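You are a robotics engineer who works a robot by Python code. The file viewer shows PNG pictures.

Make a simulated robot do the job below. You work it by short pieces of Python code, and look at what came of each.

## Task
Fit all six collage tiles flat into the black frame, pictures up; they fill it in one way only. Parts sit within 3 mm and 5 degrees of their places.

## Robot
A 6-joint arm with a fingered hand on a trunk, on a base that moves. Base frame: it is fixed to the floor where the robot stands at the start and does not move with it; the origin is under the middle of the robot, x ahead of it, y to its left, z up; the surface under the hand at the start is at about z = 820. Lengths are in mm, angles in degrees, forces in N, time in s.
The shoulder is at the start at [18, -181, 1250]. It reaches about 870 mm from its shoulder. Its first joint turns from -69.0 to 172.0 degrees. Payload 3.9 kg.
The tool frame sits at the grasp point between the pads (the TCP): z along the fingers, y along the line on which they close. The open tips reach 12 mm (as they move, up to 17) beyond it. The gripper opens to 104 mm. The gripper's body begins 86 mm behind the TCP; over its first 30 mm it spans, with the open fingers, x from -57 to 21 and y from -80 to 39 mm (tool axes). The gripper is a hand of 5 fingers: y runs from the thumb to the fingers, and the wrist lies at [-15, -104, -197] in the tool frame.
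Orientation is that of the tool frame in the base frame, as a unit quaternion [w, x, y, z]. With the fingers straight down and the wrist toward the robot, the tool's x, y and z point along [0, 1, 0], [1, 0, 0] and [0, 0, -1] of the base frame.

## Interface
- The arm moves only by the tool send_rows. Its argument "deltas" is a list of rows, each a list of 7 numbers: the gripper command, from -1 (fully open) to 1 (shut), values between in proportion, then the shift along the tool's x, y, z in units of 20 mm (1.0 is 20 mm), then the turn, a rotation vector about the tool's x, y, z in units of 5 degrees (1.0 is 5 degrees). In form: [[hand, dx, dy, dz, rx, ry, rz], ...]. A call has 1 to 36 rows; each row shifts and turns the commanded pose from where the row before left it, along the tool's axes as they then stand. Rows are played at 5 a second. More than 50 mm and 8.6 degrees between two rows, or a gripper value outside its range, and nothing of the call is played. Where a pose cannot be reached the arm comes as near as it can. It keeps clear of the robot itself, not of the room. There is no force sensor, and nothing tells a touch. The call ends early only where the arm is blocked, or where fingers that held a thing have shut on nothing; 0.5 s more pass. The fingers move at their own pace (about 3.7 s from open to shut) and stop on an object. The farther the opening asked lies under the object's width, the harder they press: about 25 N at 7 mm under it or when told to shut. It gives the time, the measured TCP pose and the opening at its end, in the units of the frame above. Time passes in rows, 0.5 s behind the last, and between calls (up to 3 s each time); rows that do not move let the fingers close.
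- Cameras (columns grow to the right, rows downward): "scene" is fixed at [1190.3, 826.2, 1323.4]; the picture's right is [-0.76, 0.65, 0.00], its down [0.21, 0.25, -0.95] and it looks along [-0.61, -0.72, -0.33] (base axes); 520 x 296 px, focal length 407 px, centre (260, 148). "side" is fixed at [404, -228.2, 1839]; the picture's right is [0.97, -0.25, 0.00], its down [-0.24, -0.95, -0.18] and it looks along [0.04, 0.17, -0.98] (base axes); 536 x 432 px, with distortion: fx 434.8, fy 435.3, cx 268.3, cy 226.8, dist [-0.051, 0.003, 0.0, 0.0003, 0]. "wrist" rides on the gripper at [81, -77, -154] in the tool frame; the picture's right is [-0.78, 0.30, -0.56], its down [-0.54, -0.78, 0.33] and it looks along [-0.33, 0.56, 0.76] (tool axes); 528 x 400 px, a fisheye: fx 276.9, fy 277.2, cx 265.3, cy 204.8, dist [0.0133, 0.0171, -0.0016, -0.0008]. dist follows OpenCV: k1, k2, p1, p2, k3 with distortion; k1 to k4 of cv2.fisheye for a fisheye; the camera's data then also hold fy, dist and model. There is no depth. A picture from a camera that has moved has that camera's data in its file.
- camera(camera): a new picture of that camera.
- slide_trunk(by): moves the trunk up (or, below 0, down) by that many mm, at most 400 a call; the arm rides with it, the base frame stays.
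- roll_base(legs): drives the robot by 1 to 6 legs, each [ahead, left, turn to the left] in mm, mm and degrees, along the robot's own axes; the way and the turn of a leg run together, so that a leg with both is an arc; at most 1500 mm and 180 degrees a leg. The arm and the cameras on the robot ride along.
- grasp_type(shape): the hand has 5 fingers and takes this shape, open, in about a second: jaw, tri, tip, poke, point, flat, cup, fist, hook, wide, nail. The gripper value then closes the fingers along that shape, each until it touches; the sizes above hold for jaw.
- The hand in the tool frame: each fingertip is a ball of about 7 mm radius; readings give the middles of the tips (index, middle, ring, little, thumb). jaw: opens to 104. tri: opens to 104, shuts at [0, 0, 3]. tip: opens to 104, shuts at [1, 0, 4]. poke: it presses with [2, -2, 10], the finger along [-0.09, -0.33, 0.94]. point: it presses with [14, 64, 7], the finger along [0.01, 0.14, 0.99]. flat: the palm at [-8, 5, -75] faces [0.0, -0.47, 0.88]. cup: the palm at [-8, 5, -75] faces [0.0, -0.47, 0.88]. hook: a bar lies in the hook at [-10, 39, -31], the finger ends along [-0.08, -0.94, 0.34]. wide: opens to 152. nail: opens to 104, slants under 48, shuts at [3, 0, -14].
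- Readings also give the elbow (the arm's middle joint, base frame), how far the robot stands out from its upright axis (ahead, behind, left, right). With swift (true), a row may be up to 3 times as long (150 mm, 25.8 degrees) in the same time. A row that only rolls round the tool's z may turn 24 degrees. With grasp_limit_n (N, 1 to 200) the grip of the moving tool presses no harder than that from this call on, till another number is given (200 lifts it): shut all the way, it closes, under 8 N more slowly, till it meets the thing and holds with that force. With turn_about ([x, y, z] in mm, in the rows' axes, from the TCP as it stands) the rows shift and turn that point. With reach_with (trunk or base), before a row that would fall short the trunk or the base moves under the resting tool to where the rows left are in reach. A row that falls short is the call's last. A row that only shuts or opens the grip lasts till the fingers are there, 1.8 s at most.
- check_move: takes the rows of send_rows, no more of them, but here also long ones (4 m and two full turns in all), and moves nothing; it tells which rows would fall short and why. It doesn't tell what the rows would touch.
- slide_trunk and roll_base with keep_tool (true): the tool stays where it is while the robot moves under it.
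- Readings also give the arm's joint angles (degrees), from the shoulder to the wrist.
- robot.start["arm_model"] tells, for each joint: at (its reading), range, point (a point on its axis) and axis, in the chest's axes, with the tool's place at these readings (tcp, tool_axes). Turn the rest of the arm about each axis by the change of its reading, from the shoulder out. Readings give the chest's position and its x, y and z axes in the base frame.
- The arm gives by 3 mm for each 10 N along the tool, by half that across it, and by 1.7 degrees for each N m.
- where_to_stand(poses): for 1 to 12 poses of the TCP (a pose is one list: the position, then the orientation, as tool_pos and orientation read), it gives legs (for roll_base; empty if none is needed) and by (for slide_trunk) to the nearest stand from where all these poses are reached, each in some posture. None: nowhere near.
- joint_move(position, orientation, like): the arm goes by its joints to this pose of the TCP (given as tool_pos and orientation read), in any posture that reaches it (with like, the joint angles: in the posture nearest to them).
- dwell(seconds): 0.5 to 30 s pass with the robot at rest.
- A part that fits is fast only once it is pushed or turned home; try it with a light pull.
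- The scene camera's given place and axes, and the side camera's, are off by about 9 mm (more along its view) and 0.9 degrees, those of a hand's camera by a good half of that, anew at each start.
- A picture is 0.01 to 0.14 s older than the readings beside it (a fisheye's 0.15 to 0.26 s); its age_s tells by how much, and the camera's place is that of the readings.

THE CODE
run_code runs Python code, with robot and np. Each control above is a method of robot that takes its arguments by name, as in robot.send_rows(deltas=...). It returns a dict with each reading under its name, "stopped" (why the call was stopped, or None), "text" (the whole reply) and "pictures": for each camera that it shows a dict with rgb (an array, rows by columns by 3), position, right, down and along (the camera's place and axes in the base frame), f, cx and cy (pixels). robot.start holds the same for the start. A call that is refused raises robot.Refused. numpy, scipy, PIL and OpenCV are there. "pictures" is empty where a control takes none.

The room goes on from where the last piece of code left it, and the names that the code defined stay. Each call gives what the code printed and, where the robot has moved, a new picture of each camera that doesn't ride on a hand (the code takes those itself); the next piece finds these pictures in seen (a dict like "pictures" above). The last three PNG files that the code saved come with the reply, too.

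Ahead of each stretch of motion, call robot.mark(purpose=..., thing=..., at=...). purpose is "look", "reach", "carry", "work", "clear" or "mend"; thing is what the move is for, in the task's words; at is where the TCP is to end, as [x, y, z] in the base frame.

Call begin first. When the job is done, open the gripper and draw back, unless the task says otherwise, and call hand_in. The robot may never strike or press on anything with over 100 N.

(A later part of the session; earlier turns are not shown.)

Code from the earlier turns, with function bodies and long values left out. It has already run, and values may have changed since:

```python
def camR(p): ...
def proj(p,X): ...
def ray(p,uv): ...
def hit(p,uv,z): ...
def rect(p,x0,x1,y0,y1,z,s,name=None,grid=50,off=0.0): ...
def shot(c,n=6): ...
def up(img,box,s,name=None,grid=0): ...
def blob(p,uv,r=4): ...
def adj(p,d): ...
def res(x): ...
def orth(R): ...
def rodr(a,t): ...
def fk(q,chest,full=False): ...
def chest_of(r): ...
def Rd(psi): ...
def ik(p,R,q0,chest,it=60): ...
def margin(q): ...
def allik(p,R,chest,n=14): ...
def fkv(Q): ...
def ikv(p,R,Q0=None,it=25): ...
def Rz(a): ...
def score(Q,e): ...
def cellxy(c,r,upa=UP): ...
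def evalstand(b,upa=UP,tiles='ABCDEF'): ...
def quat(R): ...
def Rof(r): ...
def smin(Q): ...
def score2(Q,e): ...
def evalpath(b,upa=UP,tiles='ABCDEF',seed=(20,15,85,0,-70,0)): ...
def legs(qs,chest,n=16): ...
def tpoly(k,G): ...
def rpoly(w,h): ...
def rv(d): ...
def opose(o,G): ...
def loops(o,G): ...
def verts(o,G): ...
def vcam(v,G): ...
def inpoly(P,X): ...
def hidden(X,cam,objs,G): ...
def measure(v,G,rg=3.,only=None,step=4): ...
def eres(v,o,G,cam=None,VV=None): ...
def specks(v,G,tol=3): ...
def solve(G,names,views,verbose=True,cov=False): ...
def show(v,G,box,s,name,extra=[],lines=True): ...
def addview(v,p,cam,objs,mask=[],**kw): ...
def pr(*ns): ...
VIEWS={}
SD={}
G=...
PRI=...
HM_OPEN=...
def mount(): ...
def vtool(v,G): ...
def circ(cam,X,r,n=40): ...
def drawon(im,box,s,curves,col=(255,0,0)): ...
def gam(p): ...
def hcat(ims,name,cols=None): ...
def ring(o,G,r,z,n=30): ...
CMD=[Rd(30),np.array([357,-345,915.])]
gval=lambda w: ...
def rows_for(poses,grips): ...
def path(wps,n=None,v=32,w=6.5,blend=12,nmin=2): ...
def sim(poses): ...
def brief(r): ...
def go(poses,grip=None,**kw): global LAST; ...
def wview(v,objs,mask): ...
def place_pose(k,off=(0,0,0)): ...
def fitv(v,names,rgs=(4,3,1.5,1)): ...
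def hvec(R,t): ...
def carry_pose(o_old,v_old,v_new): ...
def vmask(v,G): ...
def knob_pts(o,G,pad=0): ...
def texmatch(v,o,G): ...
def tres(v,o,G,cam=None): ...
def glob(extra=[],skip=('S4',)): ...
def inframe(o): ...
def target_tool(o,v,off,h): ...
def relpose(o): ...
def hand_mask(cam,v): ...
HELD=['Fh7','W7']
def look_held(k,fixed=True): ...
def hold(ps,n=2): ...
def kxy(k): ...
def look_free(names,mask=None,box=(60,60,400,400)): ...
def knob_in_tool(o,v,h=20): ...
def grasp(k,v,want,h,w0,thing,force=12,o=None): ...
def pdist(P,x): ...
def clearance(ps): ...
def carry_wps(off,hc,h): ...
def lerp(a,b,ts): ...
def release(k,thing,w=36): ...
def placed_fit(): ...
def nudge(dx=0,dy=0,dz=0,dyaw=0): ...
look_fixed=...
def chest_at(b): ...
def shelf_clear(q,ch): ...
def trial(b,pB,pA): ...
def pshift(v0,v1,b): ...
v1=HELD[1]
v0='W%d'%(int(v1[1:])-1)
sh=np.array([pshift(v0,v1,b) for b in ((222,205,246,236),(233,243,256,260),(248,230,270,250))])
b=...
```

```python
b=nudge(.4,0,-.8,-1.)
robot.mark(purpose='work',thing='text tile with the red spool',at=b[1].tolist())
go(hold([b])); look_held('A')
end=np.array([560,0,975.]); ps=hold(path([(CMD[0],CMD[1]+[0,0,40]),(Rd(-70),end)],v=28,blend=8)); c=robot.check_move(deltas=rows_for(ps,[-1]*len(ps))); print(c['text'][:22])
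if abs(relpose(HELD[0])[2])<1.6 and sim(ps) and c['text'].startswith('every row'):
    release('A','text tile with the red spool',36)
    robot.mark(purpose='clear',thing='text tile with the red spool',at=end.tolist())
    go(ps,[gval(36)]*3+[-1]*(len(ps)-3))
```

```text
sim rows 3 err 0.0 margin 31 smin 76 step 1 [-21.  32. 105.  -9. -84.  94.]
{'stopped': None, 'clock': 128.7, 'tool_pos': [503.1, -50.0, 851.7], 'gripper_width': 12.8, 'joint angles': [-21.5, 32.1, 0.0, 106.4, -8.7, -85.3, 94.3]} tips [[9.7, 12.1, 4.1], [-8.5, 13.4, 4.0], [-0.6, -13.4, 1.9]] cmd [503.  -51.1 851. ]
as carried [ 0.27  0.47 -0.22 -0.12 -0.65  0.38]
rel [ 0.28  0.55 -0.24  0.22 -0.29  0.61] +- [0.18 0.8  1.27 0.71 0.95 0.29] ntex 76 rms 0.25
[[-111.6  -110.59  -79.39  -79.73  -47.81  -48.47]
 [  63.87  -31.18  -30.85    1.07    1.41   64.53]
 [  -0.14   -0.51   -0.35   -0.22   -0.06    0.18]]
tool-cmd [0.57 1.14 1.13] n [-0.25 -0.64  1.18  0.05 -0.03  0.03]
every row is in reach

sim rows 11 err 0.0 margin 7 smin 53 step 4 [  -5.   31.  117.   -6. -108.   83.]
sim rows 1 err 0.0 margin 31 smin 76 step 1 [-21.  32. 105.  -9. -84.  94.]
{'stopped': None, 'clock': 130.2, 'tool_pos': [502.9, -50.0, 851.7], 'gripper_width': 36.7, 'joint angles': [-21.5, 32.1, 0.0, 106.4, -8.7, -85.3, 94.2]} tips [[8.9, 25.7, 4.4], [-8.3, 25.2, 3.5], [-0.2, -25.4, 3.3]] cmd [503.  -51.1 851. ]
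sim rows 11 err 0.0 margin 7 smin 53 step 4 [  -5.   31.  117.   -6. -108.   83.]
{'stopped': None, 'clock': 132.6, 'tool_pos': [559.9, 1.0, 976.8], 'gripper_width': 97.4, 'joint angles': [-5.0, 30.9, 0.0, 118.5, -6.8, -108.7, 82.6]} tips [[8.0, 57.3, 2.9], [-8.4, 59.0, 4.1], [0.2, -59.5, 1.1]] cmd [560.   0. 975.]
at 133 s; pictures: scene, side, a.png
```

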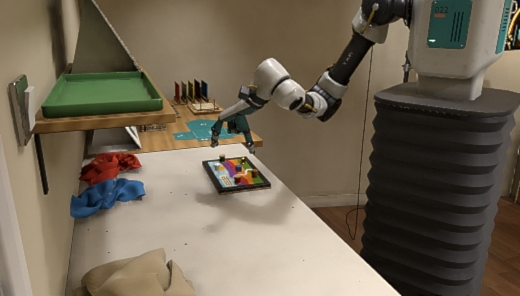

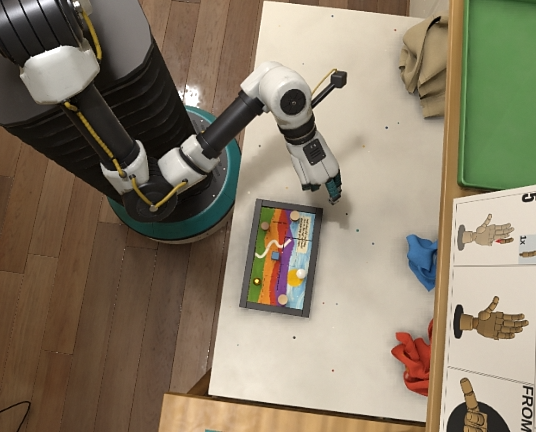

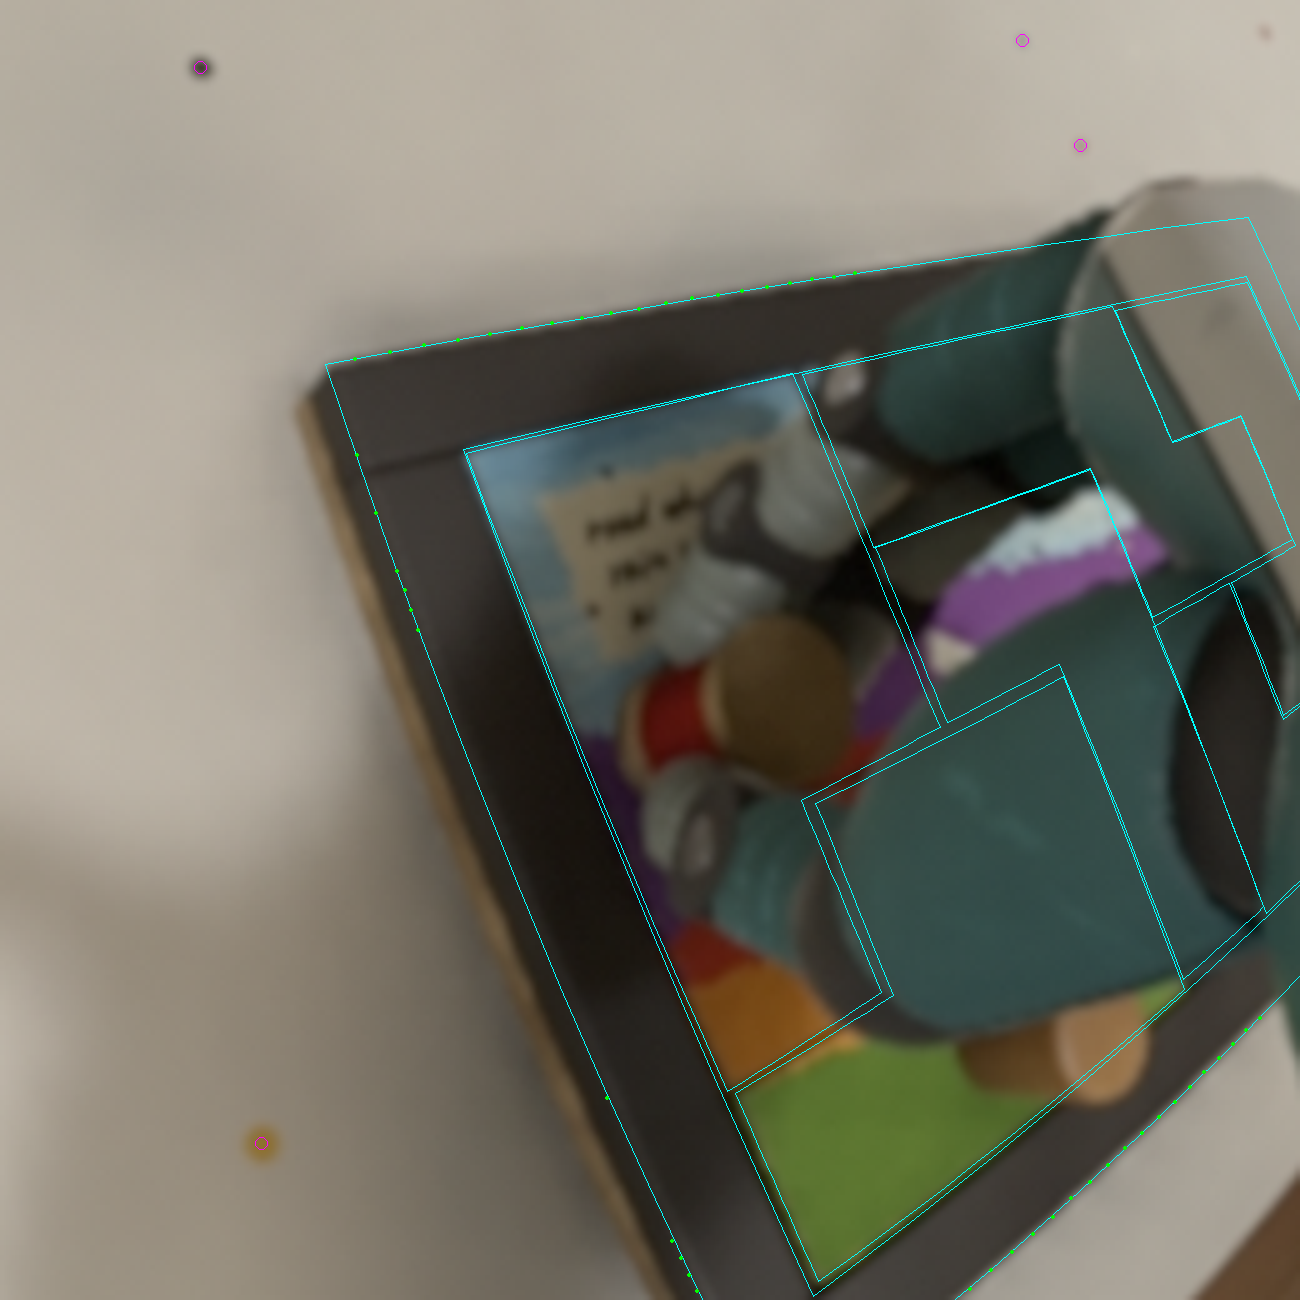

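```python
for k in 'ABCDEF': PRI[k+'p']=(G[k+'p'].copy(),np.array([2,2,2.]))
v=look_free([],mask=HM_OPEN); look_fixed(v); i=v[1:]
vs=[v,'S'+i,'C'+i]; H=dict(G)
for k in 'ABCDEF':
    G[k+'hF']=hvec(*opose(k+'p',G))
    for x in vs:
        for d in ('obs','tex'): VIEWS[x][d][k+'hF']=VIEWS[x][d].pop(k+'p')
solve(G,[k+'hF' for k in 'ABCDEF'],vs)
for k in 'ABCDEF': print(k,relpose(k+'hF'),SD[k+'hF'])
H=dict(G); solve(H,['fr'],['S'+i],False); print('frame',G['fr'],H['fr'])
up(VIEWS['C'+i]['p']['rgb'],(190,145,285,200),13,'c.png'); up(gam(VIEWS[v]['p']),(150,150,400,400),5,'a.png')
```

```text
before []
nW48 [ 0.12 -0.41  0.35 -0.03  0.27 -0.13] +- [0.65 0.55 0.34 0.1  0.1  0.04]
tool-cmd [ 0.17 -0.01  0.98] {'fr': 32, 'Fp': 0, 'Dp': 0, 'Cp': 0, 'Ep': 0, 'Bp': 0, 'Ap': 0}
Fp [ 0.38 -0.28  0.19] +- [0.4  0.28 0.49]
Dp [ 0.8  -0.66 -0.25] +- [0.24 0.18 0.32]
Cp [ 0.95  0.39 -0.29] +- [0.2  0.19 0.21]
Ep [1.5  1.07 0.18] +- [0.41 0.27 0.52]
Bp [ 1.65 -0.11 -0.51] +- [0.27 0.23 0.4 ]
Ap [-0.52 -0.23  0.08] +- [0.18 0.1  0.24]
cost 55.8 576
A [-0.45 -0.22 -0.14  0.04 -0.15  0.07] [0.2  0.3  0.69 0.98 0.98 0.25]
B [ 1.8  -0.29 -1.21 -0.9  -1.62 -0.44] [0.75 0.4  1.7  2.19 4.87 0.41]
C [ 1.39  0.31  0.56 -0.61 -1.08 -0.29] [0.4  0.3  0.85 1.09 2.14 0.22]
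D [ 0.77  0.11  1.99  6.69  0.82 -0.38] [0.61 0.83 3.34 5.67 4.28 0.37]
E [ 2.35  0.96  2.42 -1.78 -6.54  0.43] [0.7  0.75 3.44 5.74 4.77 0.54]
F [ 0.27  0.97 -0.41  8.77  0.87 -0.4 ] [0.72 1.24 3.57 6.08 4.47 0.84]
frame [ 452.22 -133.42 -112.81] [ 452.25 -133.66 -112.81]
at 140 s; pictures: b.png, c.png, a.png
```

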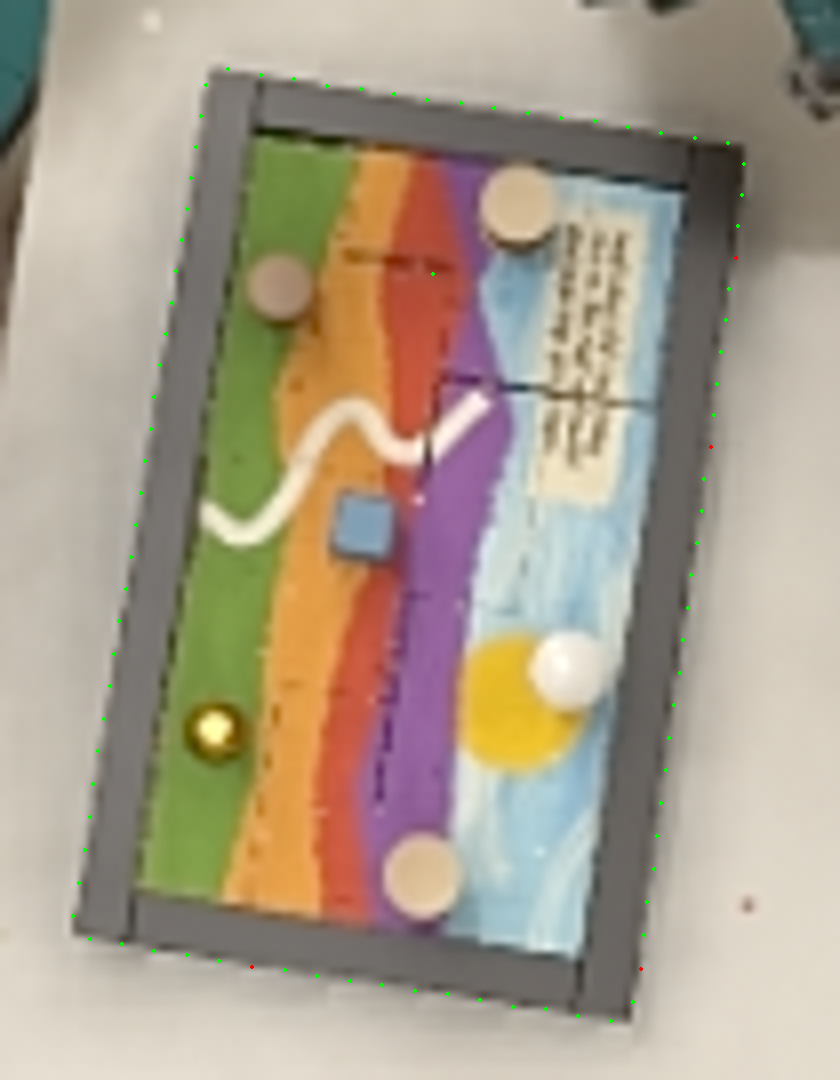

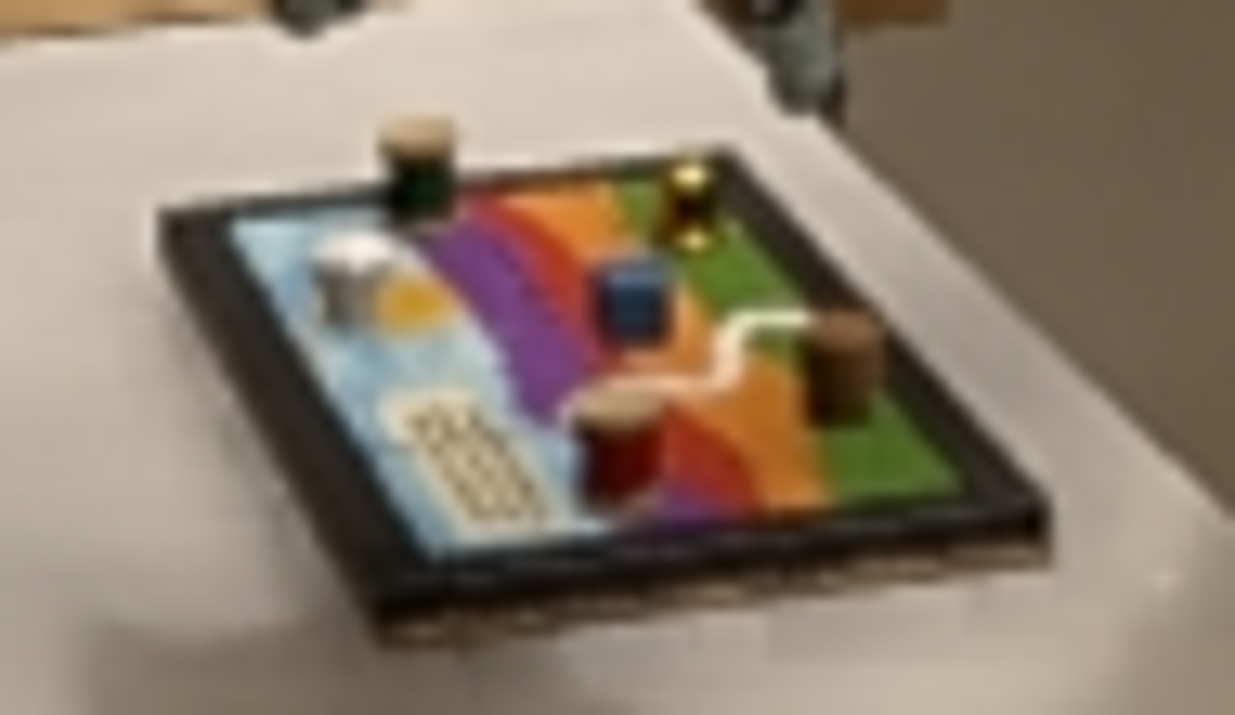

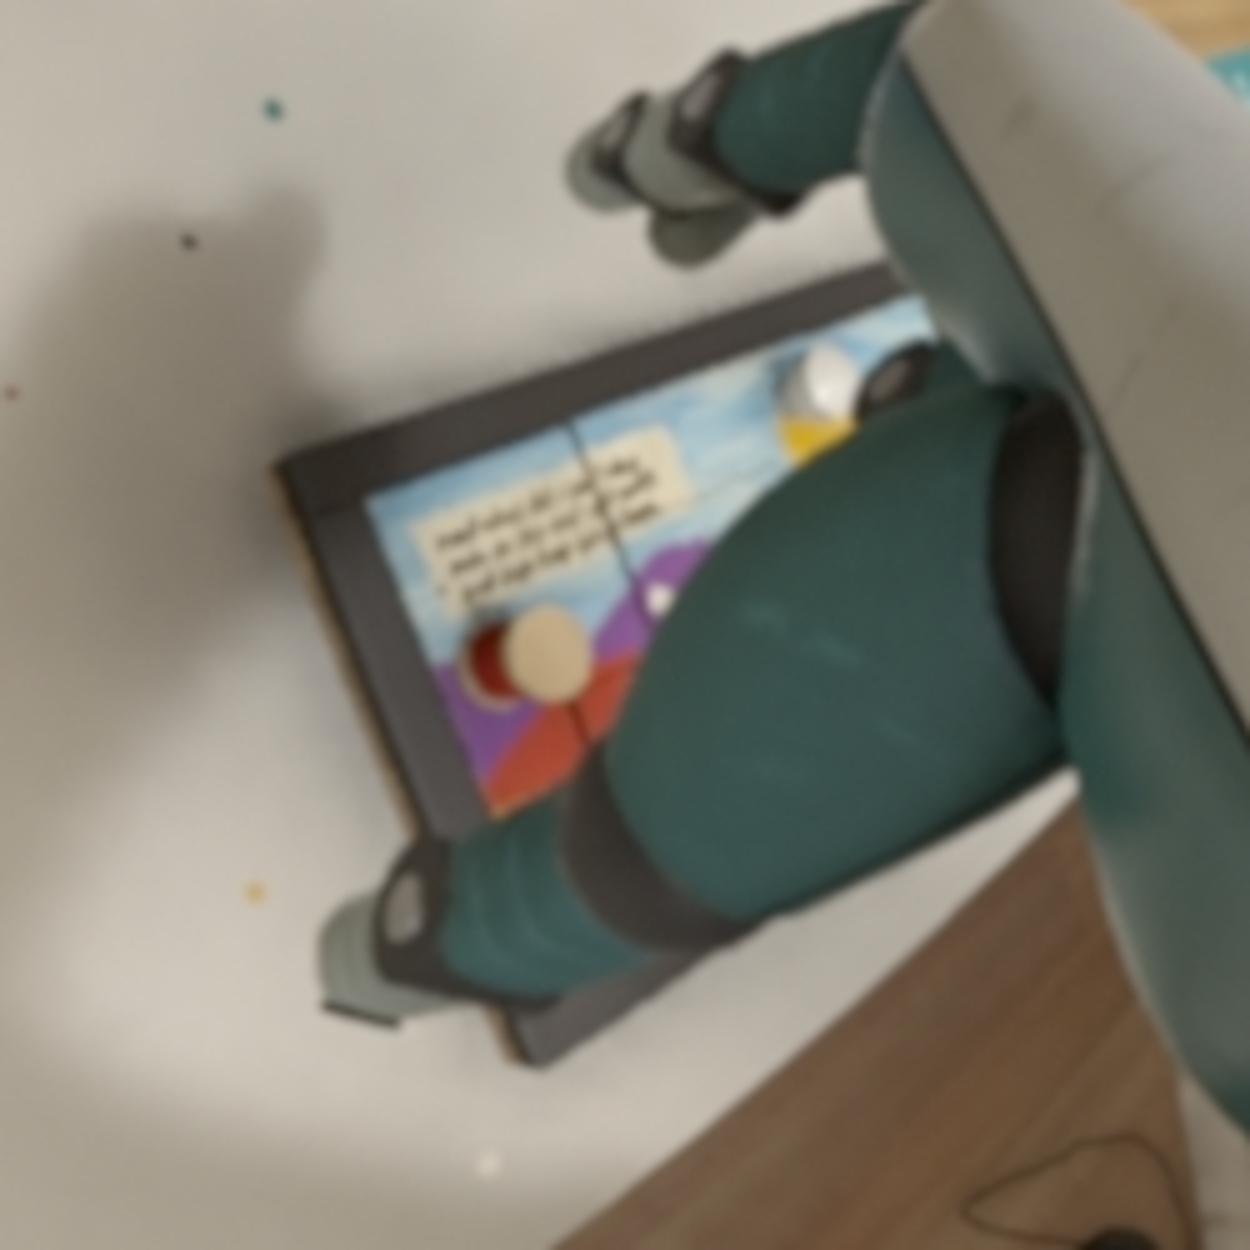

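Request:
hand_in()

```text
Handed in.
```

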